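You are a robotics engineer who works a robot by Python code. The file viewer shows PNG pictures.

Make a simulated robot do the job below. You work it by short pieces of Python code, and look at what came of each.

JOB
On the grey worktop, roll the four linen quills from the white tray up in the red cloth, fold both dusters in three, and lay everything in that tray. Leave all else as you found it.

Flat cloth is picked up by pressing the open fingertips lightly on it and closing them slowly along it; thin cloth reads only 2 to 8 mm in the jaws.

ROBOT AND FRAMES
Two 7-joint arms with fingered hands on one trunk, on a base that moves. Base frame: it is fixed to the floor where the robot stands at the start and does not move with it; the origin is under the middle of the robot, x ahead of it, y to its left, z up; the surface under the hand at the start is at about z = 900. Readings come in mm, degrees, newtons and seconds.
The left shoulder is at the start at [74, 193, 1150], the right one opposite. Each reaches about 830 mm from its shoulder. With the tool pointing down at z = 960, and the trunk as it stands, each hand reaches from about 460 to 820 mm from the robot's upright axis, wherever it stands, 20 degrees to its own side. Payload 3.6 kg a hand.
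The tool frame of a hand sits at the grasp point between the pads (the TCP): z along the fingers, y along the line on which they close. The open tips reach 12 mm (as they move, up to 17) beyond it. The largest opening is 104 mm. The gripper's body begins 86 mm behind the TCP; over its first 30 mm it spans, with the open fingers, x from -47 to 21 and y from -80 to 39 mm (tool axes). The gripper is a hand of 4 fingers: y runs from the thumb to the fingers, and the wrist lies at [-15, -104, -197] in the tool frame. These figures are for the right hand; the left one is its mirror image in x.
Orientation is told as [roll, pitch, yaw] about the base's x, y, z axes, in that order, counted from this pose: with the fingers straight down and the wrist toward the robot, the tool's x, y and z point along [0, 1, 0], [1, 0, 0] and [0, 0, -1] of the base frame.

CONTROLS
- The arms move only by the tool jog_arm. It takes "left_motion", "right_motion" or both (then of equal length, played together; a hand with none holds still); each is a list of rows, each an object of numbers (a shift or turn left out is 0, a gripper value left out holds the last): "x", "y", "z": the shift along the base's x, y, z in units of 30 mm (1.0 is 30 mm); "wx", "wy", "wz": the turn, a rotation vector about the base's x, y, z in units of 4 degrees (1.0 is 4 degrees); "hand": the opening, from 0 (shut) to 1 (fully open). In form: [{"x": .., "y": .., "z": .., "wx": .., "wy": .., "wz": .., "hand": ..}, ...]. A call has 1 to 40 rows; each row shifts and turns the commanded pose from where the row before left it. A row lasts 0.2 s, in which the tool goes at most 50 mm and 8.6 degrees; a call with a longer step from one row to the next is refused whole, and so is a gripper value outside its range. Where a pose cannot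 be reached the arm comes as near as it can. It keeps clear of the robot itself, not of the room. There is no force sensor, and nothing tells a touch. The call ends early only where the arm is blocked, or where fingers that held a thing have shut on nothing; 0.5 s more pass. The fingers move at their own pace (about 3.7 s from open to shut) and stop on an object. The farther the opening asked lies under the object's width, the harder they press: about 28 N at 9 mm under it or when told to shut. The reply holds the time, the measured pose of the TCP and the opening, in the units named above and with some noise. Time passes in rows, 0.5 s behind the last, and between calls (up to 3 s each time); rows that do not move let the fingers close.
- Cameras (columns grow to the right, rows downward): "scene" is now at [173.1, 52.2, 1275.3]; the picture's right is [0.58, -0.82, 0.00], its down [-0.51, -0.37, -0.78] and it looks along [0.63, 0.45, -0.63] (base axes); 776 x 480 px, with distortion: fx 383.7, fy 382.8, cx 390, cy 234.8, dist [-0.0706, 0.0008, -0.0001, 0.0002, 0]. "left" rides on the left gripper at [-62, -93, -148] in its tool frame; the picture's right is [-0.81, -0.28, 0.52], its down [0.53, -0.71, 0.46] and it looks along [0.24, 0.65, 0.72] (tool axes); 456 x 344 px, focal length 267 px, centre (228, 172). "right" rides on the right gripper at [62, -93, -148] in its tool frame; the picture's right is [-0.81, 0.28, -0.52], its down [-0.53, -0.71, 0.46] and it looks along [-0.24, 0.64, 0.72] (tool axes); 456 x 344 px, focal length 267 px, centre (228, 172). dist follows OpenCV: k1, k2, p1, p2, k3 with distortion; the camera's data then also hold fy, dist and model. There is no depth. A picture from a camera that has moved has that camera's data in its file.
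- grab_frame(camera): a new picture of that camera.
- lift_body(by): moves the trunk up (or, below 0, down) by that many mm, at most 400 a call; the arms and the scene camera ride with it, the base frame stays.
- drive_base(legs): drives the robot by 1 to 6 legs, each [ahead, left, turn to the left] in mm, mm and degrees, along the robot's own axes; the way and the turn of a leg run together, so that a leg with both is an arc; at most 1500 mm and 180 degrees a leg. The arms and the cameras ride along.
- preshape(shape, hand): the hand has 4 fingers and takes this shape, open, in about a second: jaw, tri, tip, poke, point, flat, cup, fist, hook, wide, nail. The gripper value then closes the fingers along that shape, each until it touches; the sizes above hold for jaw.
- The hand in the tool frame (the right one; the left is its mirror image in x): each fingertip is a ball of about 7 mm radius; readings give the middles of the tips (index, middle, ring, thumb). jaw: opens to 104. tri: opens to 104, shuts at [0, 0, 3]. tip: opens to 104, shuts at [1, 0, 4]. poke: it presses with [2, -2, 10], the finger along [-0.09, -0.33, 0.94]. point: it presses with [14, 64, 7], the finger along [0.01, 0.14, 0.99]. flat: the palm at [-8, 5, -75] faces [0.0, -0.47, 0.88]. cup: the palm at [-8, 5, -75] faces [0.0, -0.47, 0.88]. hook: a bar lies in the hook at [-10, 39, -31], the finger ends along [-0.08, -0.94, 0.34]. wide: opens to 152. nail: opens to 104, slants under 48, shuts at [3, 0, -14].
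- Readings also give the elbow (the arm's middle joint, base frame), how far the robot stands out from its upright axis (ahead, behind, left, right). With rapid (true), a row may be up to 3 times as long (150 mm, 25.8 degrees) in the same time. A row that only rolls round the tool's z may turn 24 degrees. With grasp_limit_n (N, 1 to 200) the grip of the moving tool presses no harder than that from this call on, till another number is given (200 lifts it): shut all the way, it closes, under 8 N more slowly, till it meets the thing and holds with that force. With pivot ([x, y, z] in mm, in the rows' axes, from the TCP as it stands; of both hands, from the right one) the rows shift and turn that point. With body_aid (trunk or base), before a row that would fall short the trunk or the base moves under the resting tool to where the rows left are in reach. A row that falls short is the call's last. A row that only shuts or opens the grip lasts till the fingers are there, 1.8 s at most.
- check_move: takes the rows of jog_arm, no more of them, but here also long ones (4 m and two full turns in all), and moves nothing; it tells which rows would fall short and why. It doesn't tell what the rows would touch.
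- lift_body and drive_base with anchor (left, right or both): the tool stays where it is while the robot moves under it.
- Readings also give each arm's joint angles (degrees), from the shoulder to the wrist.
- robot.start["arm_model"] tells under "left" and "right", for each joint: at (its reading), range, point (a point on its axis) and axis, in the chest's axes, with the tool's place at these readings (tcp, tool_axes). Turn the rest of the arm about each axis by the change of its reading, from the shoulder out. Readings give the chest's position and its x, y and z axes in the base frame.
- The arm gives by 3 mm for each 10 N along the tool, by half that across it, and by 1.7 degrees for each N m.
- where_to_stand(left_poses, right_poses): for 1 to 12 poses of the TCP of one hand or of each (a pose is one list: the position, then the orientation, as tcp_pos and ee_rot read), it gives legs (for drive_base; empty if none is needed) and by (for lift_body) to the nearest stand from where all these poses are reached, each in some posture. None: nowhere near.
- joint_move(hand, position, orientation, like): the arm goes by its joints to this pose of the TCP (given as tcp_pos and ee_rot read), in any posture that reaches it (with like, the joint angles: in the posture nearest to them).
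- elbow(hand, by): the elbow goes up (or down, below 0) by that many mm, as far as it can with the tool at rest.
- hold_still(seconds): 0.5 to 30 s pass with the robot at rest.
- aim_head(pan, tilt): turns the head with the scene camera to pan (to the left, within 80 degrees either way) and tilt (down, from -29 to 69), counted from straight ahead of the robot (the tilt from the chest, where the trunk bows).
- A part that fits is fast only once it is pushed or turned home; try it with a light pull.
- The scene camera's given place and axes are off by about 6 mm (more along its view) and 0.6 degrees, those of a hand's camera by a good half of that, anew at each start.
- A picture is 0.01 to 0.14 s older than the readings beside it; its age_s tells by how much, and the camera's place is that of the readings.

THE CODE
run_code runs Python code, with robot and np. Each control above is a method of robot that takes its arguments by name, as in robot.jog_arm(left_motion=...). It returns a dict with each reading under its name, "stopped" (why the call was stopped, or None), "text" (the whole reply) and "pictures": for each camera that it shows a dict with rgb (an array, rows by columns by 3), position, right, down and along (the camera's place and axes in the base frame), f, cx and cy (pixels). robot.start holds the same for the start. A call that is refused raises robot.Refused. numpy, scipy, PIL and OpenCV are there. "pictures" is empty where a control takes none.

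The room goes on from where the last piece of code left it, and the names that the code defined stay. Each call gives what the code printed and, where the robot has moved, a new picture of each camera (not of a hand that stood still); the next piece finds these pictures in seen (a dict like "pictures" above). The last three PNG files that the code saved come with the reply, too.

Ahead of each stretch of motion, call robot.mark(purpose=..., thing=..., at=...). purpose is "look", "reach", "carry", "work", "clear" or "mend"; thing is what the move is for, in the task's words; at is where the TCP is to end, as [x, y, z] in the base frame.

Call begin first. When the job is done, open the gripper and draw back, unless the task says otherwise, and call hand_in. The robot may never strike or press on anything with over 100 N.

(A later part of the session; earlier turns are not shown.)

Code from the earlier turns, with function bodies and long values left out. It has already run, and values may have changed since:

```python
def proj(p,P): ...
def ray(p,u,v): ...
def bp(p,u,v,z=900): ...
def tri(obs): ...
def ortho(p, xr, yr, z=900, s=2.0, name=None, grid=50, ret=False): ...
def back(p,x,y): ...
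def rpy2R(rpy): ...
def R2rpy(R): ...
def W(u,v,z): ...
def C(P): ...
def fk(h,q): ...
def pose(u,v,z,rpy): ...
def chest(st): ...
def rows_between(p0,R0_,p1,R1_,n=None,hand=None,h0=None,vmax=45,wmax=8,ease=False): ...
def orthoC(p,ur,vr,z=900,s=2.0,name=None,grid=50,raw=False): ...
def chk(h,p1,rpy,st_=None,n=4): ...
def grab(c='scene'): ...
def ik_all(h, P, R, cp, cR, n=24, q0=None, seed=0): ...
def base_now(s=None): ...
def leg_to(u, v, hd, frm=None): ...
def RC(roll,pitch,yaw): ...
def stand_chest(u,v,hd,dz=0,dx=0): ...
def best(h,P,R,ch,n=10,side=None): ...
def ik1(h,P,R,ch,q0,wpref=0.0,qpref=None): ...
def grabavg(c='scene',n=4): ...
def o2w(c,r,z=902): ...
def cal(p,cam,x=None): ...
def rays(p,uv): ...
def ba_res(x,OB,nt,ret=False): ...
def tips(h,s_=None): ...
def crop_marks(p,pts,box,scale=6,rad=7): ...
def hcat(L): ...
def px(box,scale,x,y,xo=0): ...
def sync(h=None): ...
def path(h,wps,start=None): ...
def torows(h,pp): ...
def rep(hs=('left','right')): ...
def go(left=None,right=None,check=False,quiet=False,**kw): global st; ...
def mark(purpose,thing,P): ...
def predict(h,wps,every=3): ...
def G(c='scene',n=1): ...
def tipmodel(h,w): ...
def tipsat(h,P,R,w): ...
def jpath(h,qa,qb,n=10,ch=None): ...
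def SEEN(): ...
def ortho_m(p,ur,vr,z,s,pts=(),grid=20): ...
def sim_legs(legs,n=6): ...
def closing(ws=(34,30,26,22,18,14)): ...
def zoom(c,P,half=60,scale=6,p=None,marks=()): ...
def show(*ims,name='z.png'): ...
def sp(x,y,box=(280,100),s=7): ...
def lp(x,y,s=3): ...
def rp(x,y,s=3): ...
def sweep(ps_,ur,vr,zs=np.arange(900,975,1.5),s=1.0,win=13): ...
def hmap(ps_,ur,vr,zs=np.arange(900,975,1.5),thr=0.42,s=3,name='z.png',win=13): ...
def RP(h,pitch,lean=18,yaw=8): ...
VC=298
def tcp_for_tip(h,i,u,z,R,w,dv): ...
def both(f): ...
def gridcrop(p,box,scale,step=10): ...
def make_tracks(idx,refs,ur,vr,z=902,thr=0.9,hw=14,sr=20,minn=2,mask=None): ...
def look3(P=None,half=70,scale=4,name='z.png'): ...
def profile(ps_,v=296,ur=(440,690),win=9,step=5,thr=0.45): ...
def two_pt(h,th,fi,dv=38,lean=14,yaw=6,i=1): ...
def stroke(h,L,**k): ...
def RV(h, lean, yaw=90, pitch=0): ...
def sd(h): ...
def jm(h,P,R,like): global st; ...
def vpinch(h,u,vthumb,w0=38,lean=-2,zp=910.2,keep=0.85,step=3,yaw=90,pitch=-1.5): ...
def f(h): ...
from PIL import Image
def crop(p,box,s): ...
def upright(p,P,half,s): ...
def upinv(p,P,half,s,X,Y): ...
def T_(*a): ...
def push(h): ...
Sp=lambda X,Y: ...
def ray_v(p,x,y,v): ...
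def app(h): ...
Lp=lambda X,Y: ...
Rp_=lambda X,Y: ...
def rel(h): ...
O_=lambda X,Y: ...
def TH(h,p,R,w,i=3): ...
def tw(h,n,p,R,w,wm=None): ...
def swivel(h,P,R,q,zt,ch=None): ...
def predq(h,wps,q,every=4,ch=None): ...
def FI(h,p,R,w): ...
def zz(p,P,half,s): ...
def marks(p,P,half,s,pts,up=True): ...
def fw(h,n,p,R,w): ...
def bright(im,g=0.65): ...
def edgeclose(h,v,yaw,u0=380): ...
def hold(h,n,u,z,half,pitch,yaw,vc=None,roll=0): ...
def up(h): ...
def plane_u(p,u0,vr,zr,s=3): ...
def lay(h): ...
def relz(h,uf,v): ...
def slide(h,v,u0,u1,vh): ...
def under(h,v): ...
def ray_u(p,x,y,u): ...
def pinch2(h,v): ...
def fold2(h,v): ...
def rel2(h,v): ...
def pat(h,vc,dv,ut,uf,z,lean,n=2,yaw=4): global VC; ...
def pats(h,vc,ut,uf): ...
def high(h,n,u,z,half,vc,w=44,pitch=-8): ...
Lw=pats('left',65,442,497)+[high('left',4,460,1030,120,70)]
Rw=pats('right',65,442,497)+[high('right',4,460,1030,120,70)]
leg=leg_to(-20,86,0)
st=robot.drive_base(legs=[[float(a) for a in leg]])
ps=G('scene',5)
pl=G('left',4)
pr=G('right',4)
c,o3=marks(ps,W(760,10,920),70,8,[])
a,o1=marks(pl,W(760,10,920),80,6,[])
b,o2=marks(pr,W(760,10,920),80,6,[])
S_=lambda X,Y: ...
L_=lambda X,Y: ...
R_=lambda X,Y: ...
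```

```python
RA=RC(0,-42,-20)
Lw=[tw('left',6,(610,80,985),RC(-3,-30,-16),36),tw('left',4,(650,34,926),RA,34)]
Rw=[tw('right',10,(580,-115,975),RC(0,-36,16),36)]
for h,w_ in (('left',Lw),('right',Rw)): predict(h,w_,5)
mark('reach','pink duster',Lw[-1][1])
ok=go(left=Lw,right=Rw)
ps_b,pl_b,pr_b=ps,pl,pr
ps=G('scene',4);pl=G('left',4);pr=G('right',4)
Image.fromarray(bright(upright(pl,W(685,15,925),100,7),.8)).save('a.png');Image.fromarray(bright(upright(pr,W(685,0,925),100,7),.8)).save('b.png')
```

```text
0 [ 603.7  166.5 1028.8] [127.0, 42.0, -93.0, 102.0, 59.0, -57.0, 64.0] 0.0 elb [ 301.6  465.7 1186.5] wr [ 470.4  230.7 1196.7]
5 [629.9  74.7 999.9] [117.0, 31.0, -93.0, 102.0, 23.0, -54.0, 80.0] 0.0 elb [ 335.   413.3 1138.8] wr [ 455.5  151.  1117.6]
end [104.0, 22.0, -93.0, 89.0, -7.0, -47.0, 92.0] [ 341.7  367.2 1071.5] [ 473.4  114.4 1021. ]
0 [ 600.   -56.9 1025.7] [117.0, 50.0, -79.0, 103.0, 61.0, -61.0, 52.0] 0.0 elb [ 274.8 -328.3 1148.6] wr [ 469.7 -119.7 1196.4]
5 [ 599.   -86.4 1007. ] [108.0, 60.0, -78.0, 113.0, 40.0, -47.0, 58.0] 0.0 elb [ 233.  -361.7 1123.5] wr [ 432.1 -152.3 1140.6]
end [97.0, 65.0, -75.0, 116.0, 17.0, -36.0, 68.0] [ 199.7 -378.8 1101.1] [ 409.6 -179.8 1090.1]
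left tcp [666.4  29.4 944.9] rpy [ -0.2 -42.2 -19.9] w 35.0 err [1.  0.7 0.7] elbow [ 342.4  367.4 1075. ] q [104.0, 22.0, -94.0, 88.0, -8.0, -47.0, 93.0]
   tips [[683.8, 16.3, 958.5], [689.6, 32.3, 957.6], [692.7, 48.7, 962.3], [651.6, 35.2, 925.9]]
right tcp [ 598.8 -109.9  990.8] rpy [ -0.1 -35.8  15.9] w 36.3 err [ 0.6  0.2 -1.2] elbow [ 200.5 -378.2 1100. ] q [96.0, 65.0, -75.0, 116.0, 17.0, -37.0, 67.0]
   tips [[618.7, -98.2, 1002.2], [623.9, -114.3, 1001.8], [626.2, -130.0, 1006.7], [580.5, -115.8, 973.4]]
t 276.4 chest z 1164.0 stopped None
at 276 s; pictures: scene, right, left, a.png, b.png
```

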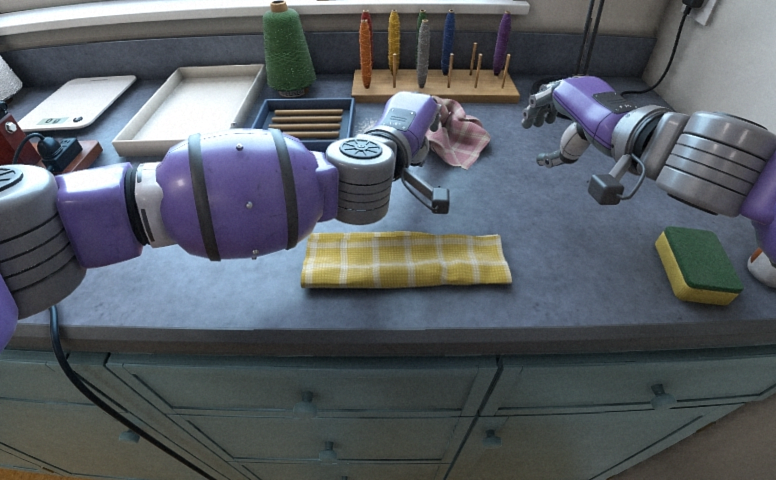

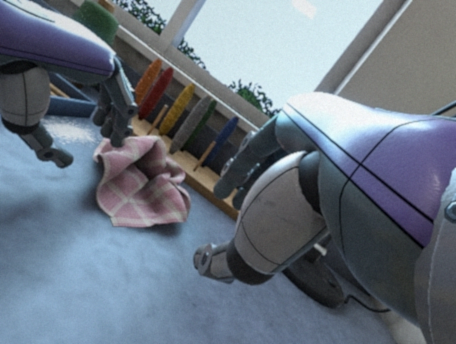

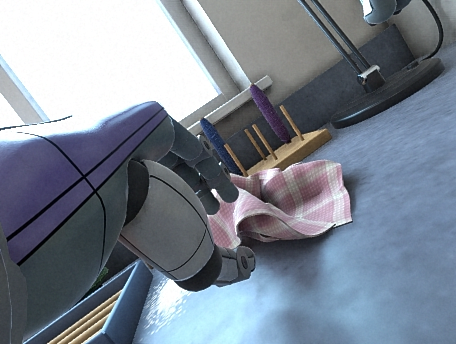

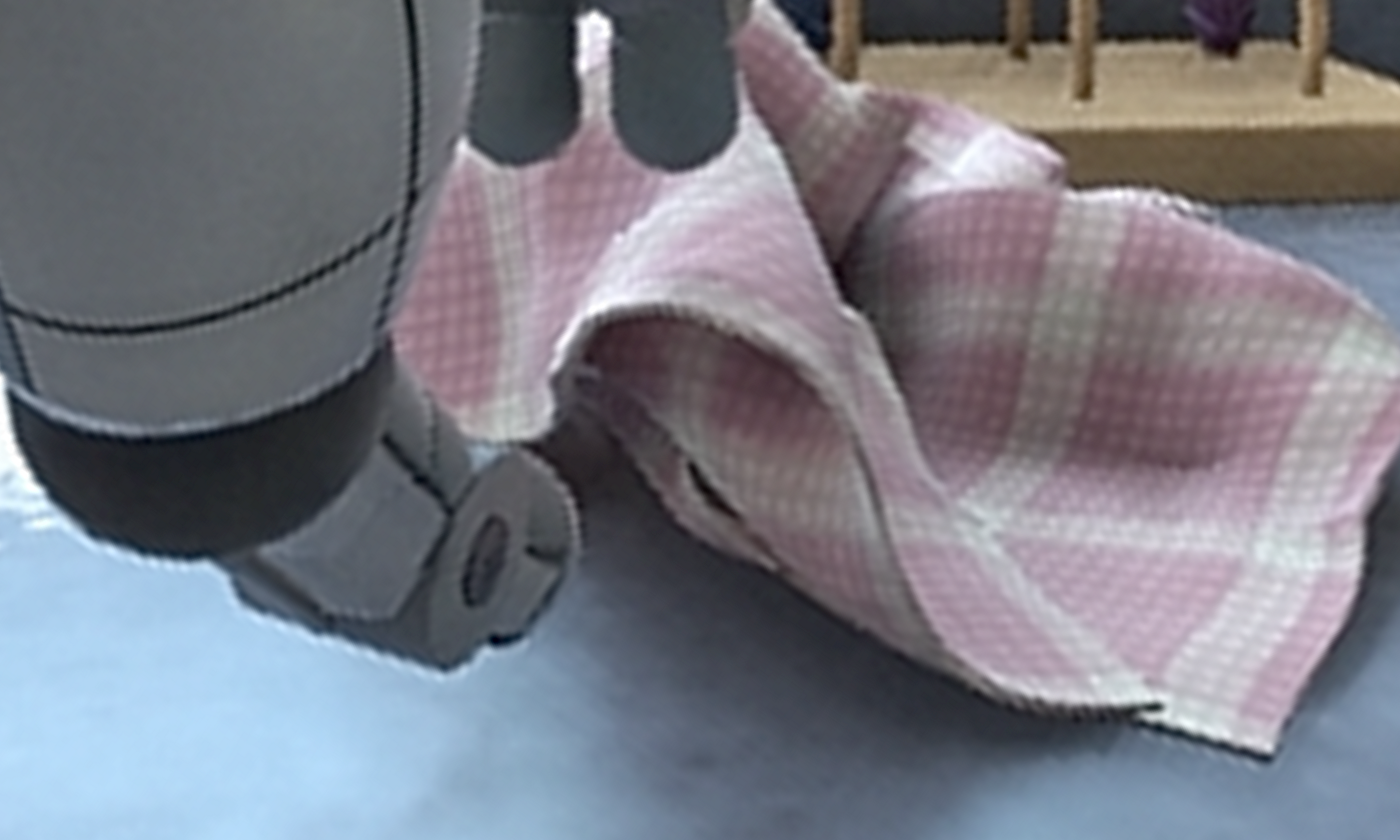

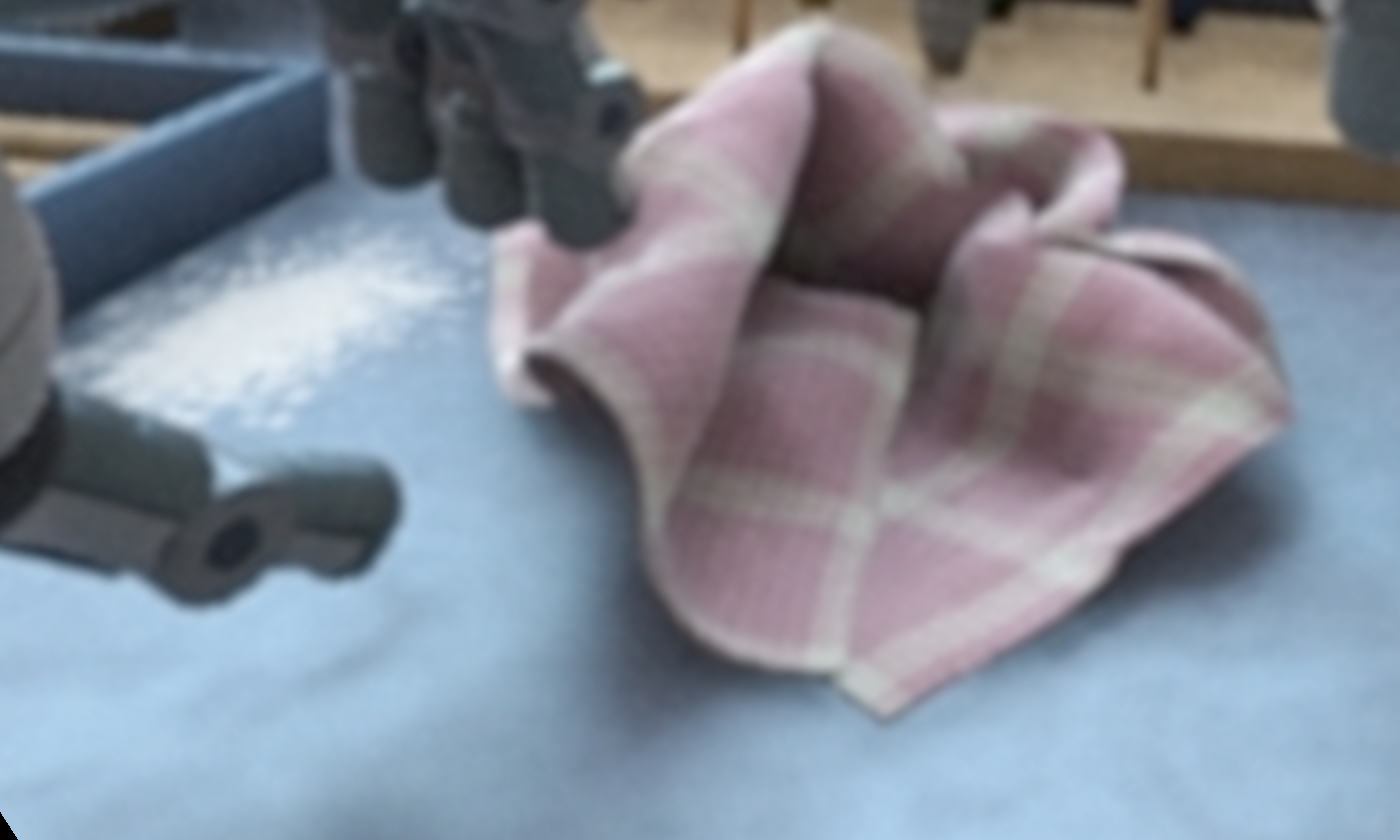

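```python
def dpoly(pt,poly):
    a=poly[:-1];b=poly[1:];t=np.clip(((pt-a)*(b-a)).sum(1)/((b-a)**2).sum(1),0,1);return np.linalg.norm(a+t[:,None]*(b-a)-pt,axis=1).min()
def curve3d(p0,pts,others,dr=(100,330)):
    out=[]
    for x,y in pts:
        o=np.array(p0['position']);d=bp(p0,x,y,o[2]-50)-o;d/=np.linalg.norm(d)
        if d@np.array(p0['along'])<0:d=-d
        ds=np.arange(*dr,0.7);E=[sum(dpoly(np.array(proj(p,o+t*d)),poly)**2 for p,poly in others) for t in ds]
        i=int(np.argmin(E));out.append(np.r_[C(o+ds[i]*d),np.sqrt(E[i])])
    return np.round(out,1)
Lp=[upinv(pl,W(685,15,925),100,7,X-3.5,Y-3.5) for X,Y in [(470,437),(545,430),(552,380),(575,335),(610,312),(660,307),(720,320),(790,365),(845,420),(875,490),(900,570),(945,640),(1010,690),(1080,712),(1163,706)]]
Rpoly=np.array([upinv(pr,W(685,0,925),100,7,X-3.5,Y-3.5) for X,Y in [(495,240),(492,340),(510,398),(560,405),(545,380),(527,355),(560,362),(600,400),(628,450),(642,520),(660,590),(700,640),(760,665),(835,673)]])
Lold=np.array([(254+X/6-.5,30+Y/6-.5) for X,Y in [(138,630),(230,668),(345,692),(420,695),(510,668),(600,655),(650,632),(700,608),(770,598),(830,605),(880,650),(915,690),(960,688),(1008,650)]])
print(curve3d(pl,Lp,[(pr,Rpoly),(pl_b,Lold)]))
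```

```text
[[ 7.210e+02  4.170e+01  9.114e+02  1.500e+00]
 [ 7.050e+02  3.210e+01  9.177e+02  2.000e-01]
 [ 6.949e+02  3.110e+01  9.270e+02  1.400e+00]
 [ 6.823e+02  2.860e+01  9.359e+02  1.700e+00]
 [ 6.809e+02  2.500e+01  9.387e+02  3.000e+00]
 [ 6.741e+02  2.020e+01  9.411e+02  2.700e+00]
 [ 6.713e+02  1.440e+01  9.404e+02  1.600e+00]
 [ 6.568e+02  9.100e+00  9.404e+02  1.000e-01]
 [ 6.637e+02  3.000e+00  9.326e+02  5.000e-01]
 [ 6.617e+02  3.000e-01  9.263e+02  3.000e-01]
 [ 6.598e+02 -1.800e+00  9.191e+02  6.000e-01]
 [ 6.565e+02 -5.600e+00  9.136e+02  2.000e-01]
 [ 6.552e+02 -1.160e+01  9.091e+02  1.000e+00]
 [ 6.589e+02 -1.930e+01  9.046e+02  1.400e+00]
 [ 6.601e+02 -2.790e+01  9.042e+02  2.000e+00]]
at 276 s; pictures: none, as the robot has not moved
```

```python
np.set_printoptions(suppress=True)
RA=RC(0,-46,-24)
Lw=[tw('left',2,(668,28,924),RA,34),tw('left',2,(688,19.5,924.5),RA,30),tw('left',3,(690,18.5,928),RA,15),tw('left',3,(690,18.5,933),RA,0),(1,None,None,0),tw('left',4,(660,22,1000),RC(0,-48,-24),0)]
mark('reach','pink duster',Lw[3][1])
ok=go(left=Lw)
ps=G('scene',4);pl=G('left',4);pr=G('right',4)
Image.fromarray(bright(upright(pl,W(680,0,960),130,5),.8)).save('a.png');Image.fromarray(bright(upright(pr,W(680,0,960),130,5),.8)).save('b.png')
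```

```text
left tcp [ 662.6   21.1 1008. ] rpy [  0.1 -47.9 -24.1] w 2.6 err [-0.3  0.3  0. ] elbow [ 343.9  380.4 1096. ] q [108.0, 24.0, -92.0, 93.0, -8.0, -45.0, 93.0]
   tips [[667.3, 12.1, 1013.2], [669.8, 29.9, 1005.8], [674.4, 45.0, 1009.6], [659.6, 21.0, 1006.2]]
t 280.7 chest z 1162.6 stopped None
at 282 s; pictures: scene, left, a.png, b.png
```

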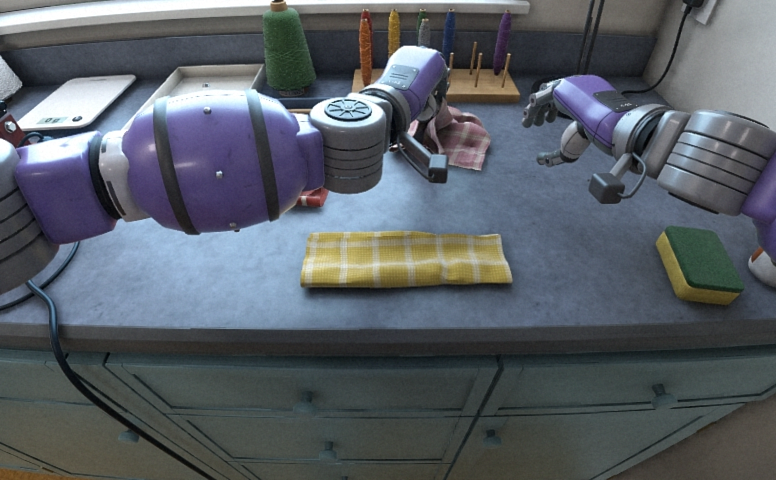

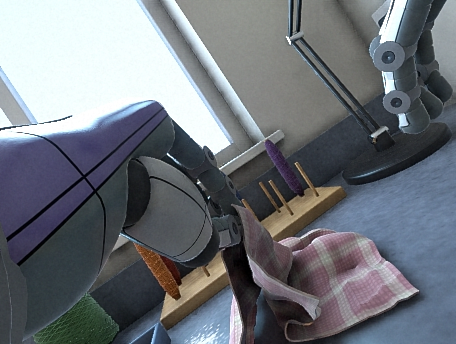

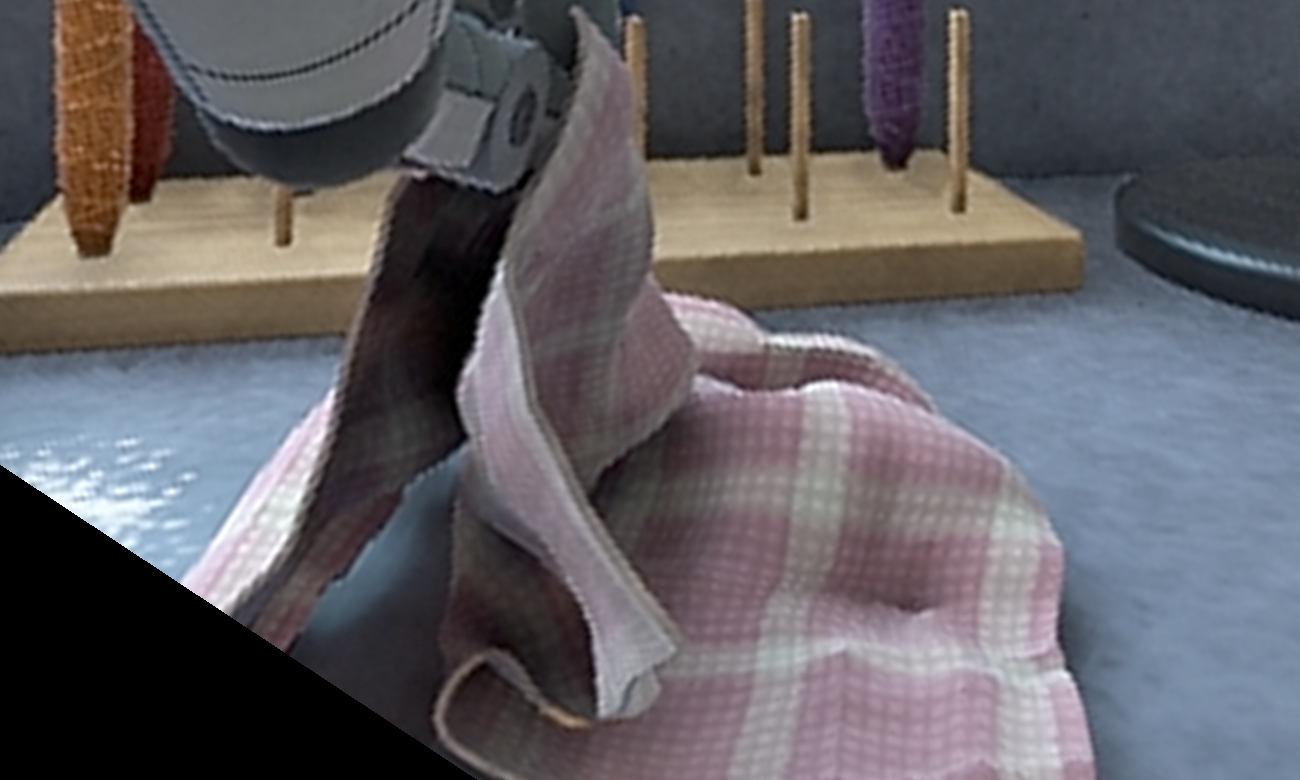

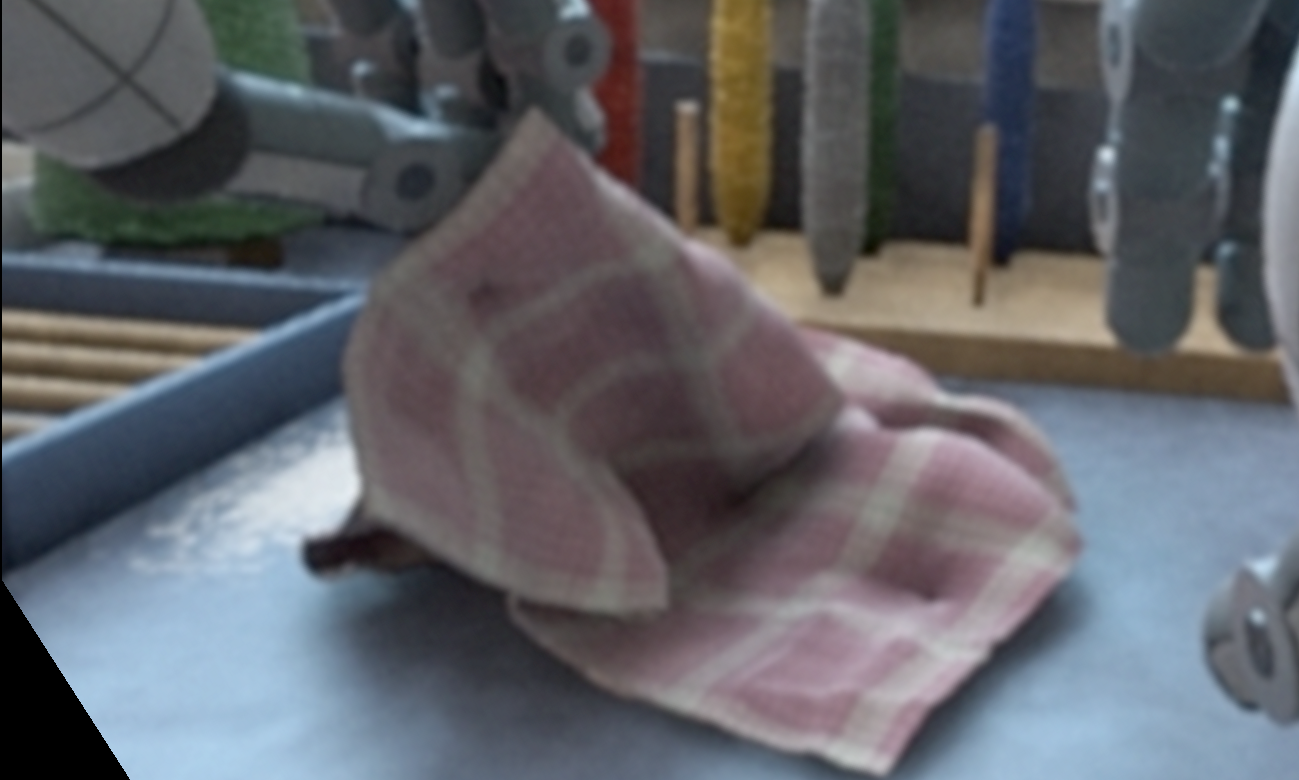

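```python
L_=lambda X,Y:(pl,*upinv(pl,W(680,0,960),130,5,X-2.5,Y-2.5))
R_=lambda X,Y:(pr,*upinv(pr,W(680,0,960),130,5,X-2.5,Y-2.5))
Rpoly=np.array([R_(X,Y)[1:] for X,Y in [(530,108),(470,185),(410,245),(372,290),(348,350),(350,430),(365,510),(440,560),(500,590),(580,608),(665,605),(660,550),(610,465)]])
Lp=[L_(X,Y)[1:] for X,Y in [(578,10),(575,90),(540,170),(505,250),(515,320),(540,410),(590,510),(640,590),(682,642),(655,668),(660,690),(600,718),(590,630)]]
print(curve3d(pl,Lp,[(pr,Rpoly)],dr=(120,300)))
print('P3',T_(L_(682,642),R_(365,510)))
c,o3=marks(ps,W(690,0,950),55,9,[]);show(bright(c,.8));print(o3)
```

```text
[[ 658.8   13.5 1019.6    1.2]
 [ 648.4   15.2 1011.1    0.2]
 [ 642.1   20.1 1002.9    0. ]
 [ 635.4   24.6  995.8    0.2]
 [ 626.5   24.   991.     0.2]
 [ 617.9   22.3  984.9    0.1]
 [ 682.     9.   942.2    0. ]
 [ 606.1   14.1  972.6    0. ]
 [ 602.3   11.   969.8    0.1]
 [ 608.1   12.3  964.     0. ]
 [ 682.7   -1.6  913.7    0.1]
 [ 634.6   14.   942.2    0. ]
 [ 613.    17.8  965.2    0.1]]
P3 (array([602.6,  10.8, 968.8]), array([[ 0.9,  1.4],
       [ 0.8, -0.6]]))
(389, 74)
at 282 s; pictures: z.png
```

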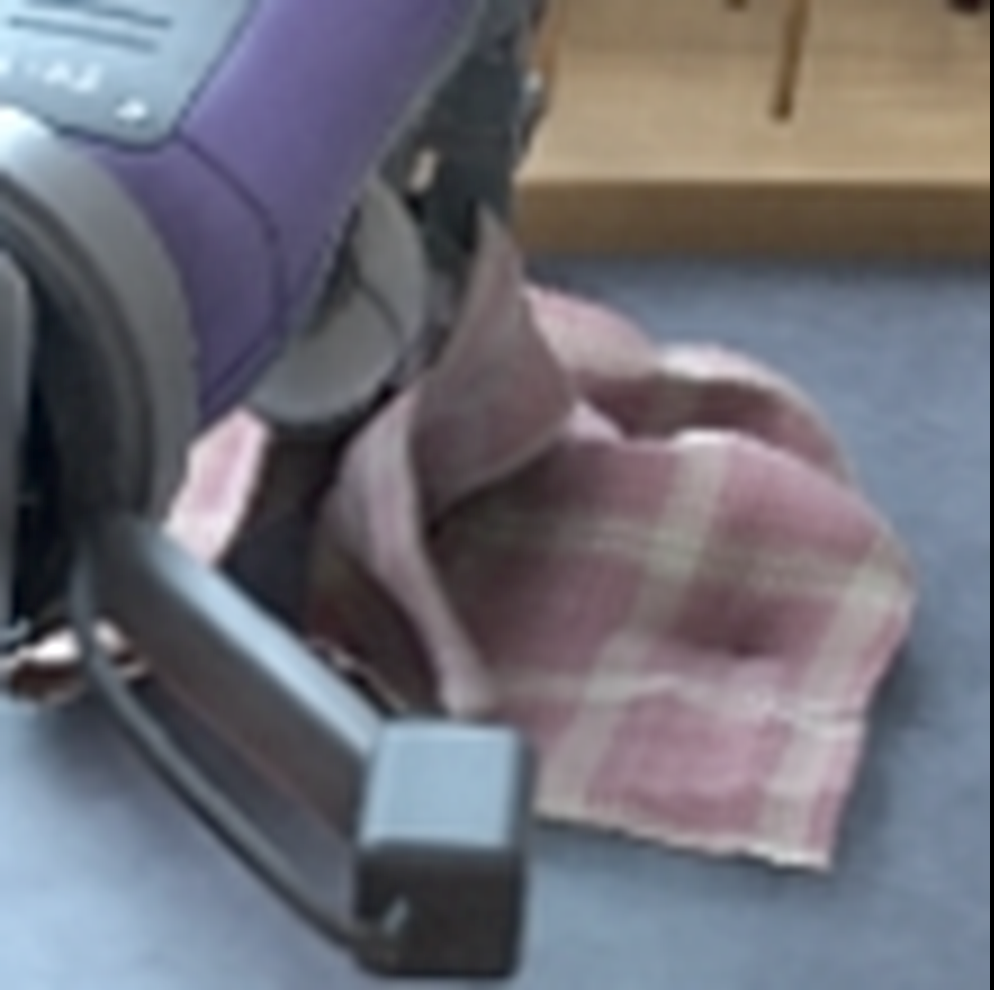

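```python
UU=W(1,0,0)-W(0,0,0);VV=W(0,1,0)-W(0,0,0);ZZ=np.array([0,0,1.])
def HS(yaw,el,roll=90,h='right'):
    # tool z along yaw, pointing down by el; roll 0: fingers on top, 90: fingers outside
    s=1 if h=='right' else -1
    a,e=np.radians([yaw,el]);z=(UU*np.cos(a)+VV*np.sin(a))*np.cos(e)-ZZ*np.sin(e)
    up_=ZZ-z*(ZZ@z);up_/=np.linalg.norm(up_);rt=np.cross(z,up_)
    y=up_*np.cos(np.radians(roll))+s*rt*np.sin(np.radians(roll));return np.c_[np.cross(y,z),y,z]
print(np.abs(HS(16,54,0)-RC(0,-36,16)).max())
Lw=[(13,W(640,25,1095),RC(0,-6,-18),0)]
Rw=[(6,W(545,-85,1010),HS(20,35,40),38),(7,W(510,-35,1035),HS(22,12,85),40)]
for h,w_ in (('left',Lw),('right',Rw)): predict(h,w_,4)
go(left=Lw,right=Rw,check=True)
```

```text
2.220446049250313e-16
0 [ 661.1   21.1 1014.6] [112.0, 24.0, -93.0, 94.0, -1.0, -46.0, 90.0] 0.0 elb [ 347.1  379.5 1111.6] wr [ 471.9  120.  1081.1]
4 [ 654.1   22.4 1041.4] [123.0, 22.0, -95.0, 92.0, 28.0, -49.0, 77.0] 0.0 elb [ 353.2  367.7 1171.9] wr [ 480.9  108.5 1153.8]
8 [ 647.    23.7 1068.2] [131.0, 17.0, -94.0, 83.0, 55.0, -55.0, 61.0] 0.0 elb [ 353.8  344.2 1212.8] wr [ 499.4   94.1 1220.8]
12 [ 640.   25. 1095.] [135.0, 10.0, -91.0, 68.0, 74.0, -65.0, 45.0] 0.0 elb [ 354.4  306.3 1235.4] wr [ 526.3   77.6 1280.3]
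end [135.0, 10.0, -91.0, 68.0, 74.0, -65.0, 45.0] [ 354.4  306.3 1235.4] [ 526.3   77.6 1280.3]
0 [ 587.8 -107.   994.8] [91.0, 66.0, -71.0, 120.0, 9.0, -41.0, 78.0] 0.0 elb [ 192.1 -381.  1090. ] wr [ 392.2 -172.  1081.7]
4 [ 551.9  -90.1 1006.8] [77.0, 62.0, -64.0, 132.0, -14.0, -64.0, 110.0] 0.0 elb [ 187.7 -370.8 1049.8] wr [ 335.7 -122.  1054.2]
8 [ 527.1  -66.6 1020.2] [70.0, 53.0, -61.0, 137.0, -23.0, -83.0, 130.0] 0.0 elb [ 201.8 -338.8 1002.8] wr [ 305.   -71.8 1046.1]
12 [ 510.  -35. 1035.] [47.0, 22.0, -38.0, 138.0, -38.0, -85.0, 126.0] 0.0 elb [ 164.6 -209.4  878.2] wr [ 288.   -13.9 1052.3]
end [47.0, 22.0, -38.0, 138.0, -38.0, -85.0, 126.0] [ 164.6 -209.4  878.2] [ 288.   -13.9 1052.3]
CHECK: every row is in reach
at 282 s; pictures: scene
```

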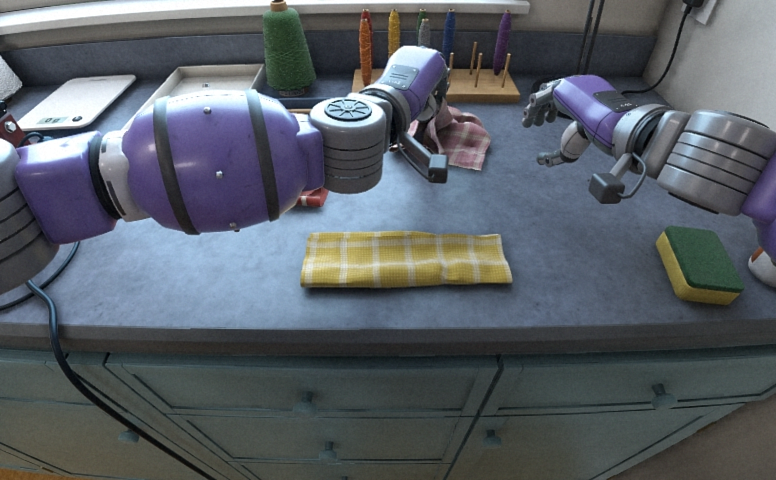

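```python
Lw=[(8,W(640,15,1100),RC(0,-8,-12),0)]
Rw=[(8,W(545,-95,1020),HS(30,28,50),40)]
mark('carry','pink duster',Lw[-1][1])
ok=go(left=Lw,right=Rw)
ps=G('scene',4);pl=G('left',4);pr=G('right',4)
Image.fromarray(bright(upright(pl,W(630,10,1030),130,5),.8)).save('a.png');Image.fromarray(bright(upright(pr,W(630,10,1030),130,5),.8)).save('b.png')
c,o3=marks(ps,W(630,10,1010),90,6,[]);show(bright(c,.8));print(o3)
```

```text
left tcp [ 639.6   15.9 1100.5] rpy [  0.1  -7.7 -12. ] w 2.3 err [-0.4  0.9  0.5] elbow [ 355.5  293.6 1235. ] q [134.0, 8.0, -89.0, 69.0, 68.0, -70.0, 54.0]
   tips [[647.0, 8.4, 1098.7], [640.8, 25.5, 1097.8], [645.7, 42.3, 1101.1], [636.1, 15.3, 1100.9]]
right tcp [ 545.   -94.3 1019.3] rpy [ 55.4 -34.3 -38.7] w 39.3 err [ 0.   0.7 -0.7] elbow [ 163.1 -377.  1038. ] q [66.0, 64.0, -55.0, 132.0, -20.0, -58.0, 128.0]
   tips [[565.3, -101.7, 1037.4], [564.9, -113.9, 1024.6], [563.6, -129.0, 1017.2], [529.6, -77.5, 1001.6]]
t 283.6 chest z 1163.7 stopped None
(355, 24)
at 285 s; pictures: scene, right, left, a.png, b.png, z.png
```

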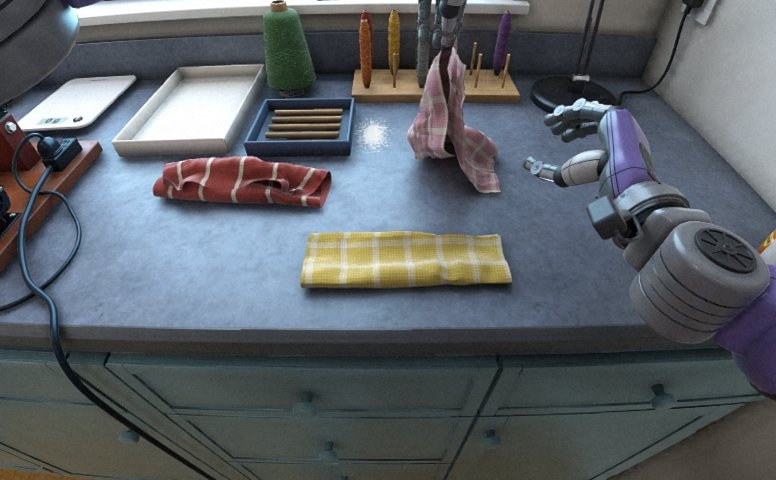

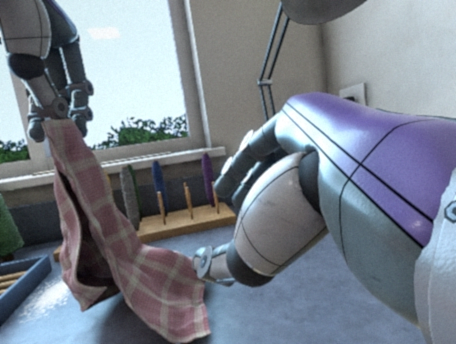

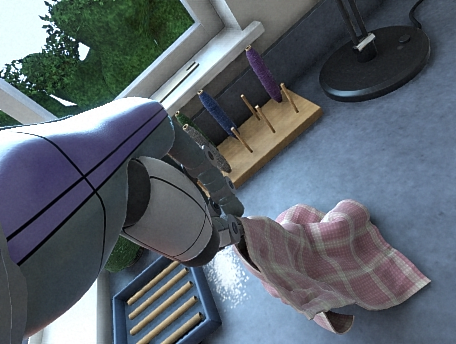

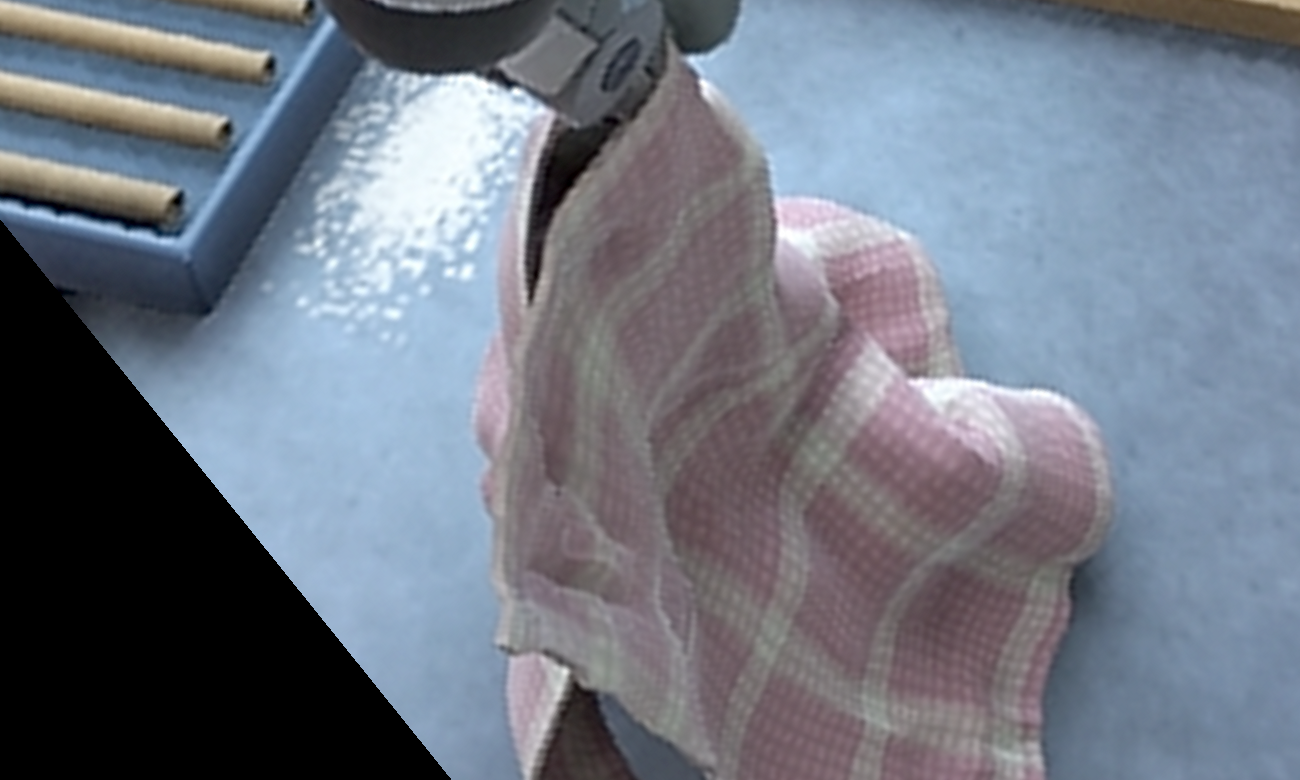

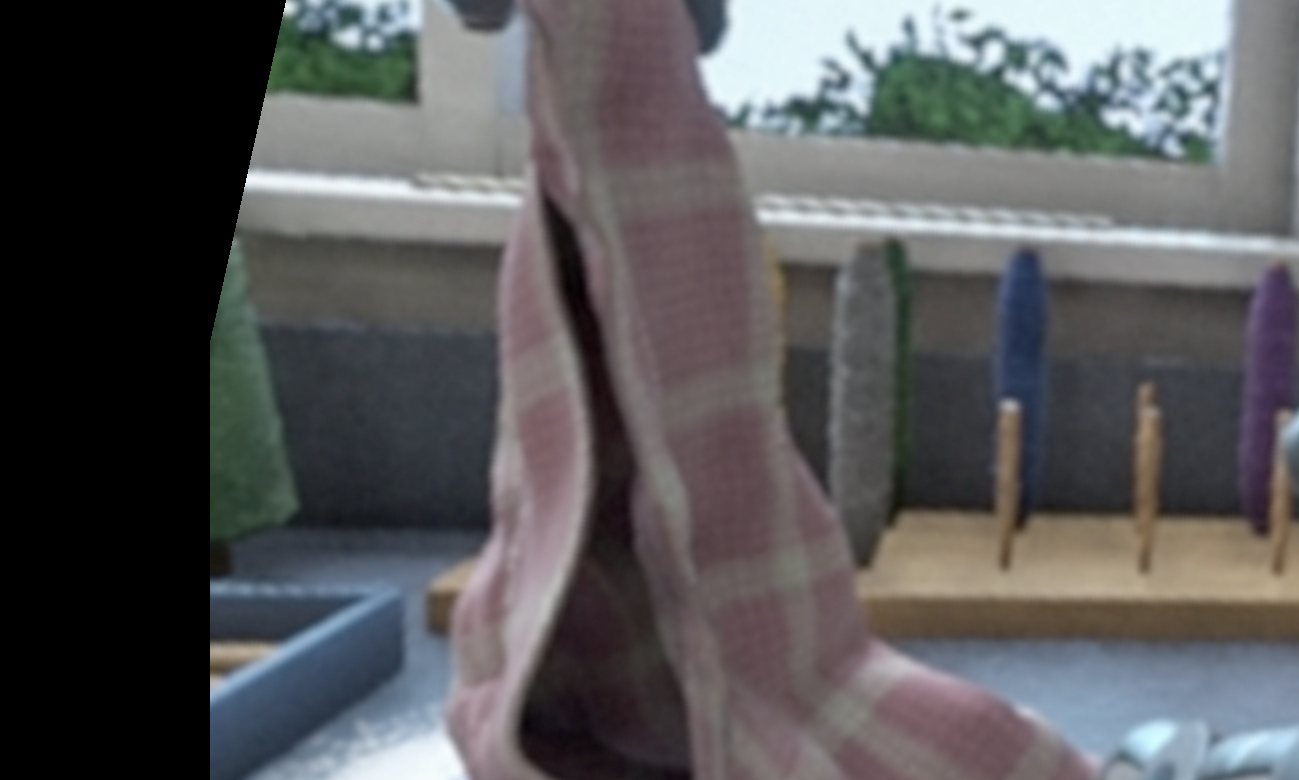

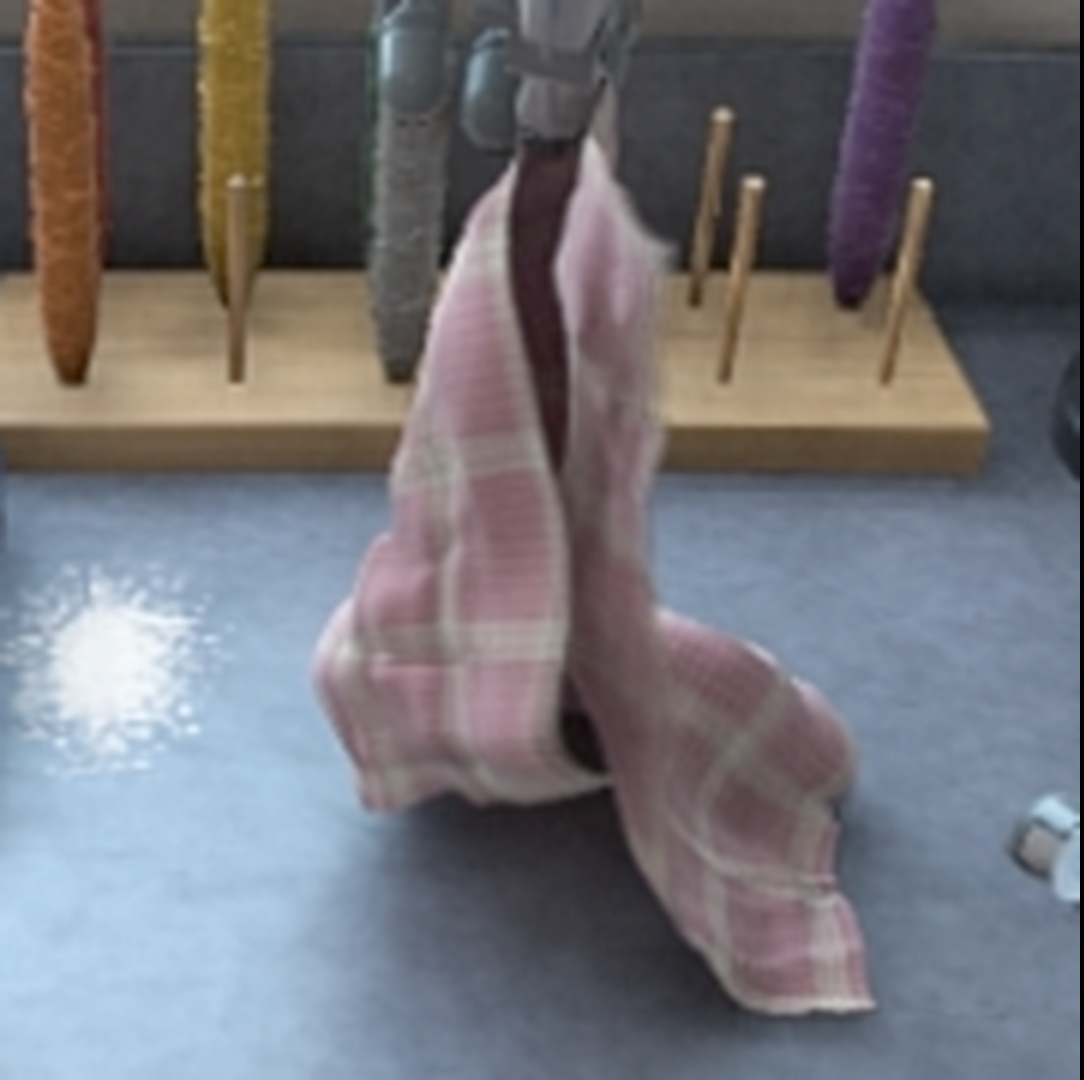

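```python
L_=lambda X,Y:(pl,*upinv(pl,W(630,10,1030),130,5,X-2.5,Y-2.5))
R_=lambda X,Y:(pr,*upinv(pr,W(630,10,1030),130,5,X-2.5,Y-2.5))
Rpoly=np.array([R_(X,Y)[1:] for X,Y in [(530,-30),(545,60),(570,140),(600,220),(612,320),(632,420),(672,505),(685,570),(695,660),(700,780),(705,860)]])
Lp=[L_(X,Y)[1:] for X,Y in [(665,50),(620,130),(560,205),(530,300),(512,400),(497,560),(500,645),(560,660),(600,690),(660,735),(712,770)]]
print(curve3d(pl,Lp,[(pr,Rpoly)],dr=(140,330)))
a,o1=marks(pr,W(600,10,1030),45,10,[]);b,o2=marks(ps,W(600,10,1030),35,13,[]);show(bright(a,.7),bright(b,.7));print(o1,o2)
```

```text
[[ 737.2   37.3  990.2    3.2]
 [ 687.    32.8 1020.5    0. ]
 [ 630.5   23.4 1074.3    0.1]
 [ 606.8   18.6 1088.5    0. ]
 [ 590.    14.2 1097.     0.7]
 [ 574.8   10.1 1095.5    3.7]
 [ 568.     7.2 1094.7    3.1]
 [ 573.8    4.  1077.4    0.1]
 [ 576.1    0.7 1064.3    0.2]
 [ 584.7   -4.  1026.7    0.2]
 [ 602.8   -8.7  955.     2.8]]
(31, 168) (415, 76)
at 285 s; pictures: z.png
```

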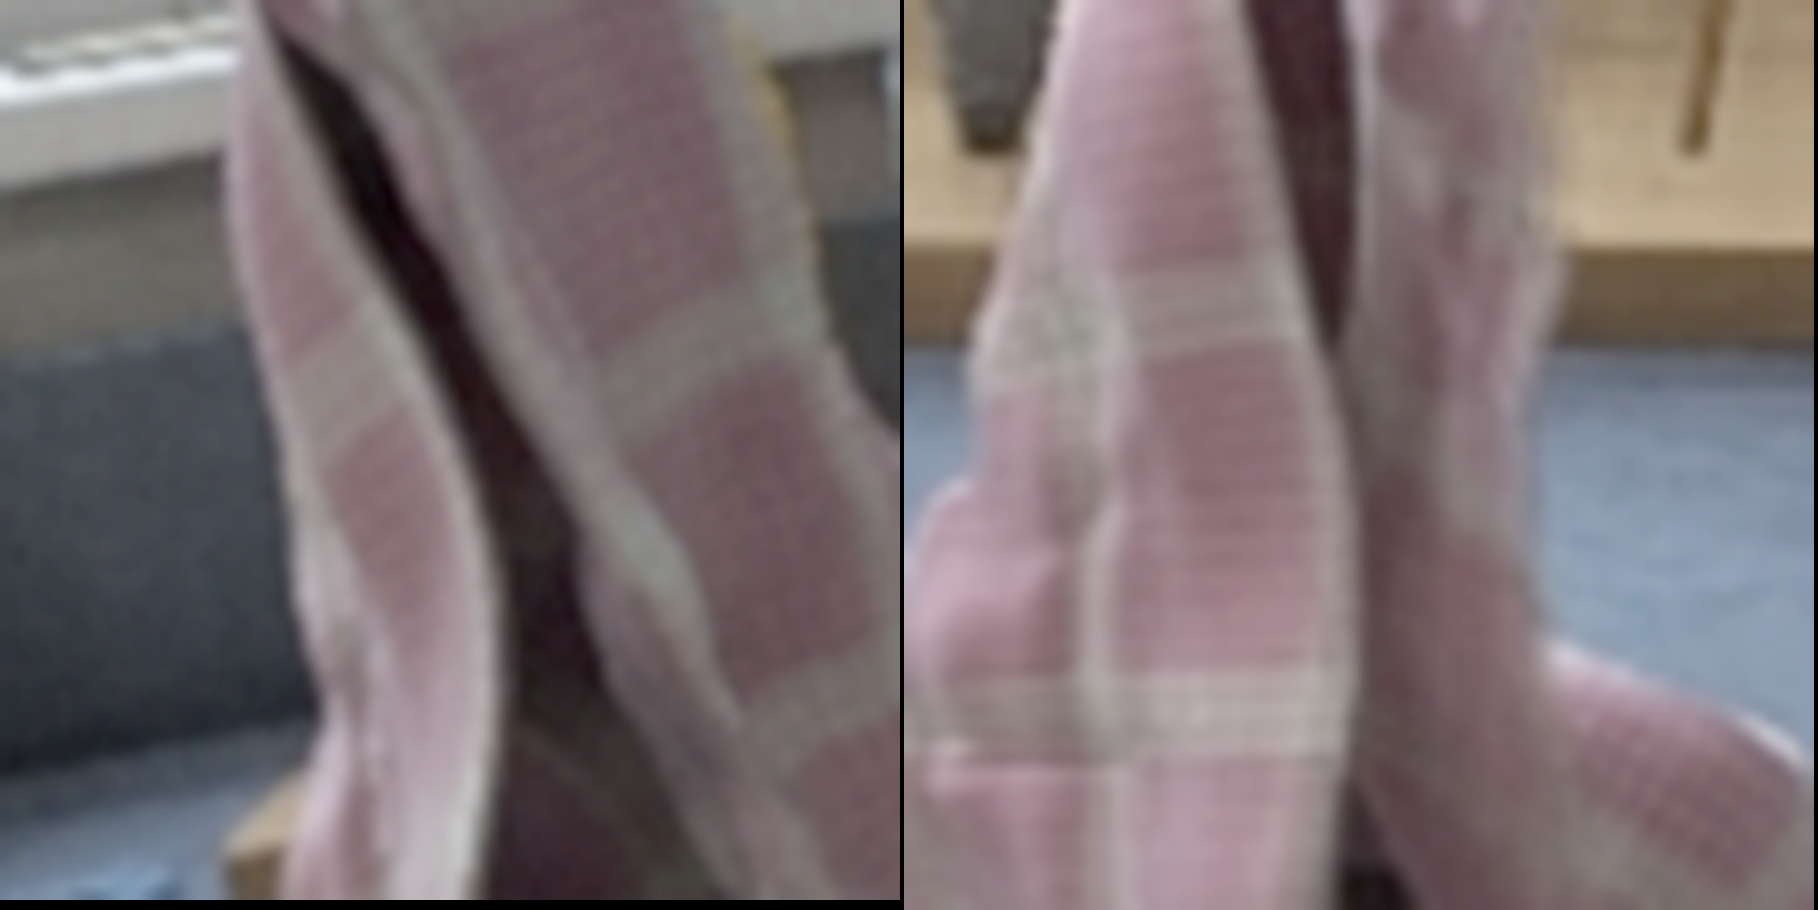

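```python
ps=G('scene',3);pl=G('left',3);pr=G('right',3)
Q=[W(568,7.2,1094.7)]
a,o1=marks(pr,W(600,10,1080),55,7,Q);b,o2=marks(ps,W(600,10,1070),45,8,Q);c,o3=marks(pl,W(600,10,1080),75,5,Q)
show(bright(a,.7),bright(b,.7));show(bright(c,.7),name='a.png');print(o1,o2,o3)
```

```text
(7, 95) (408, 34) (207, 201)
at 285 s; pictures: z.png, a.png
```

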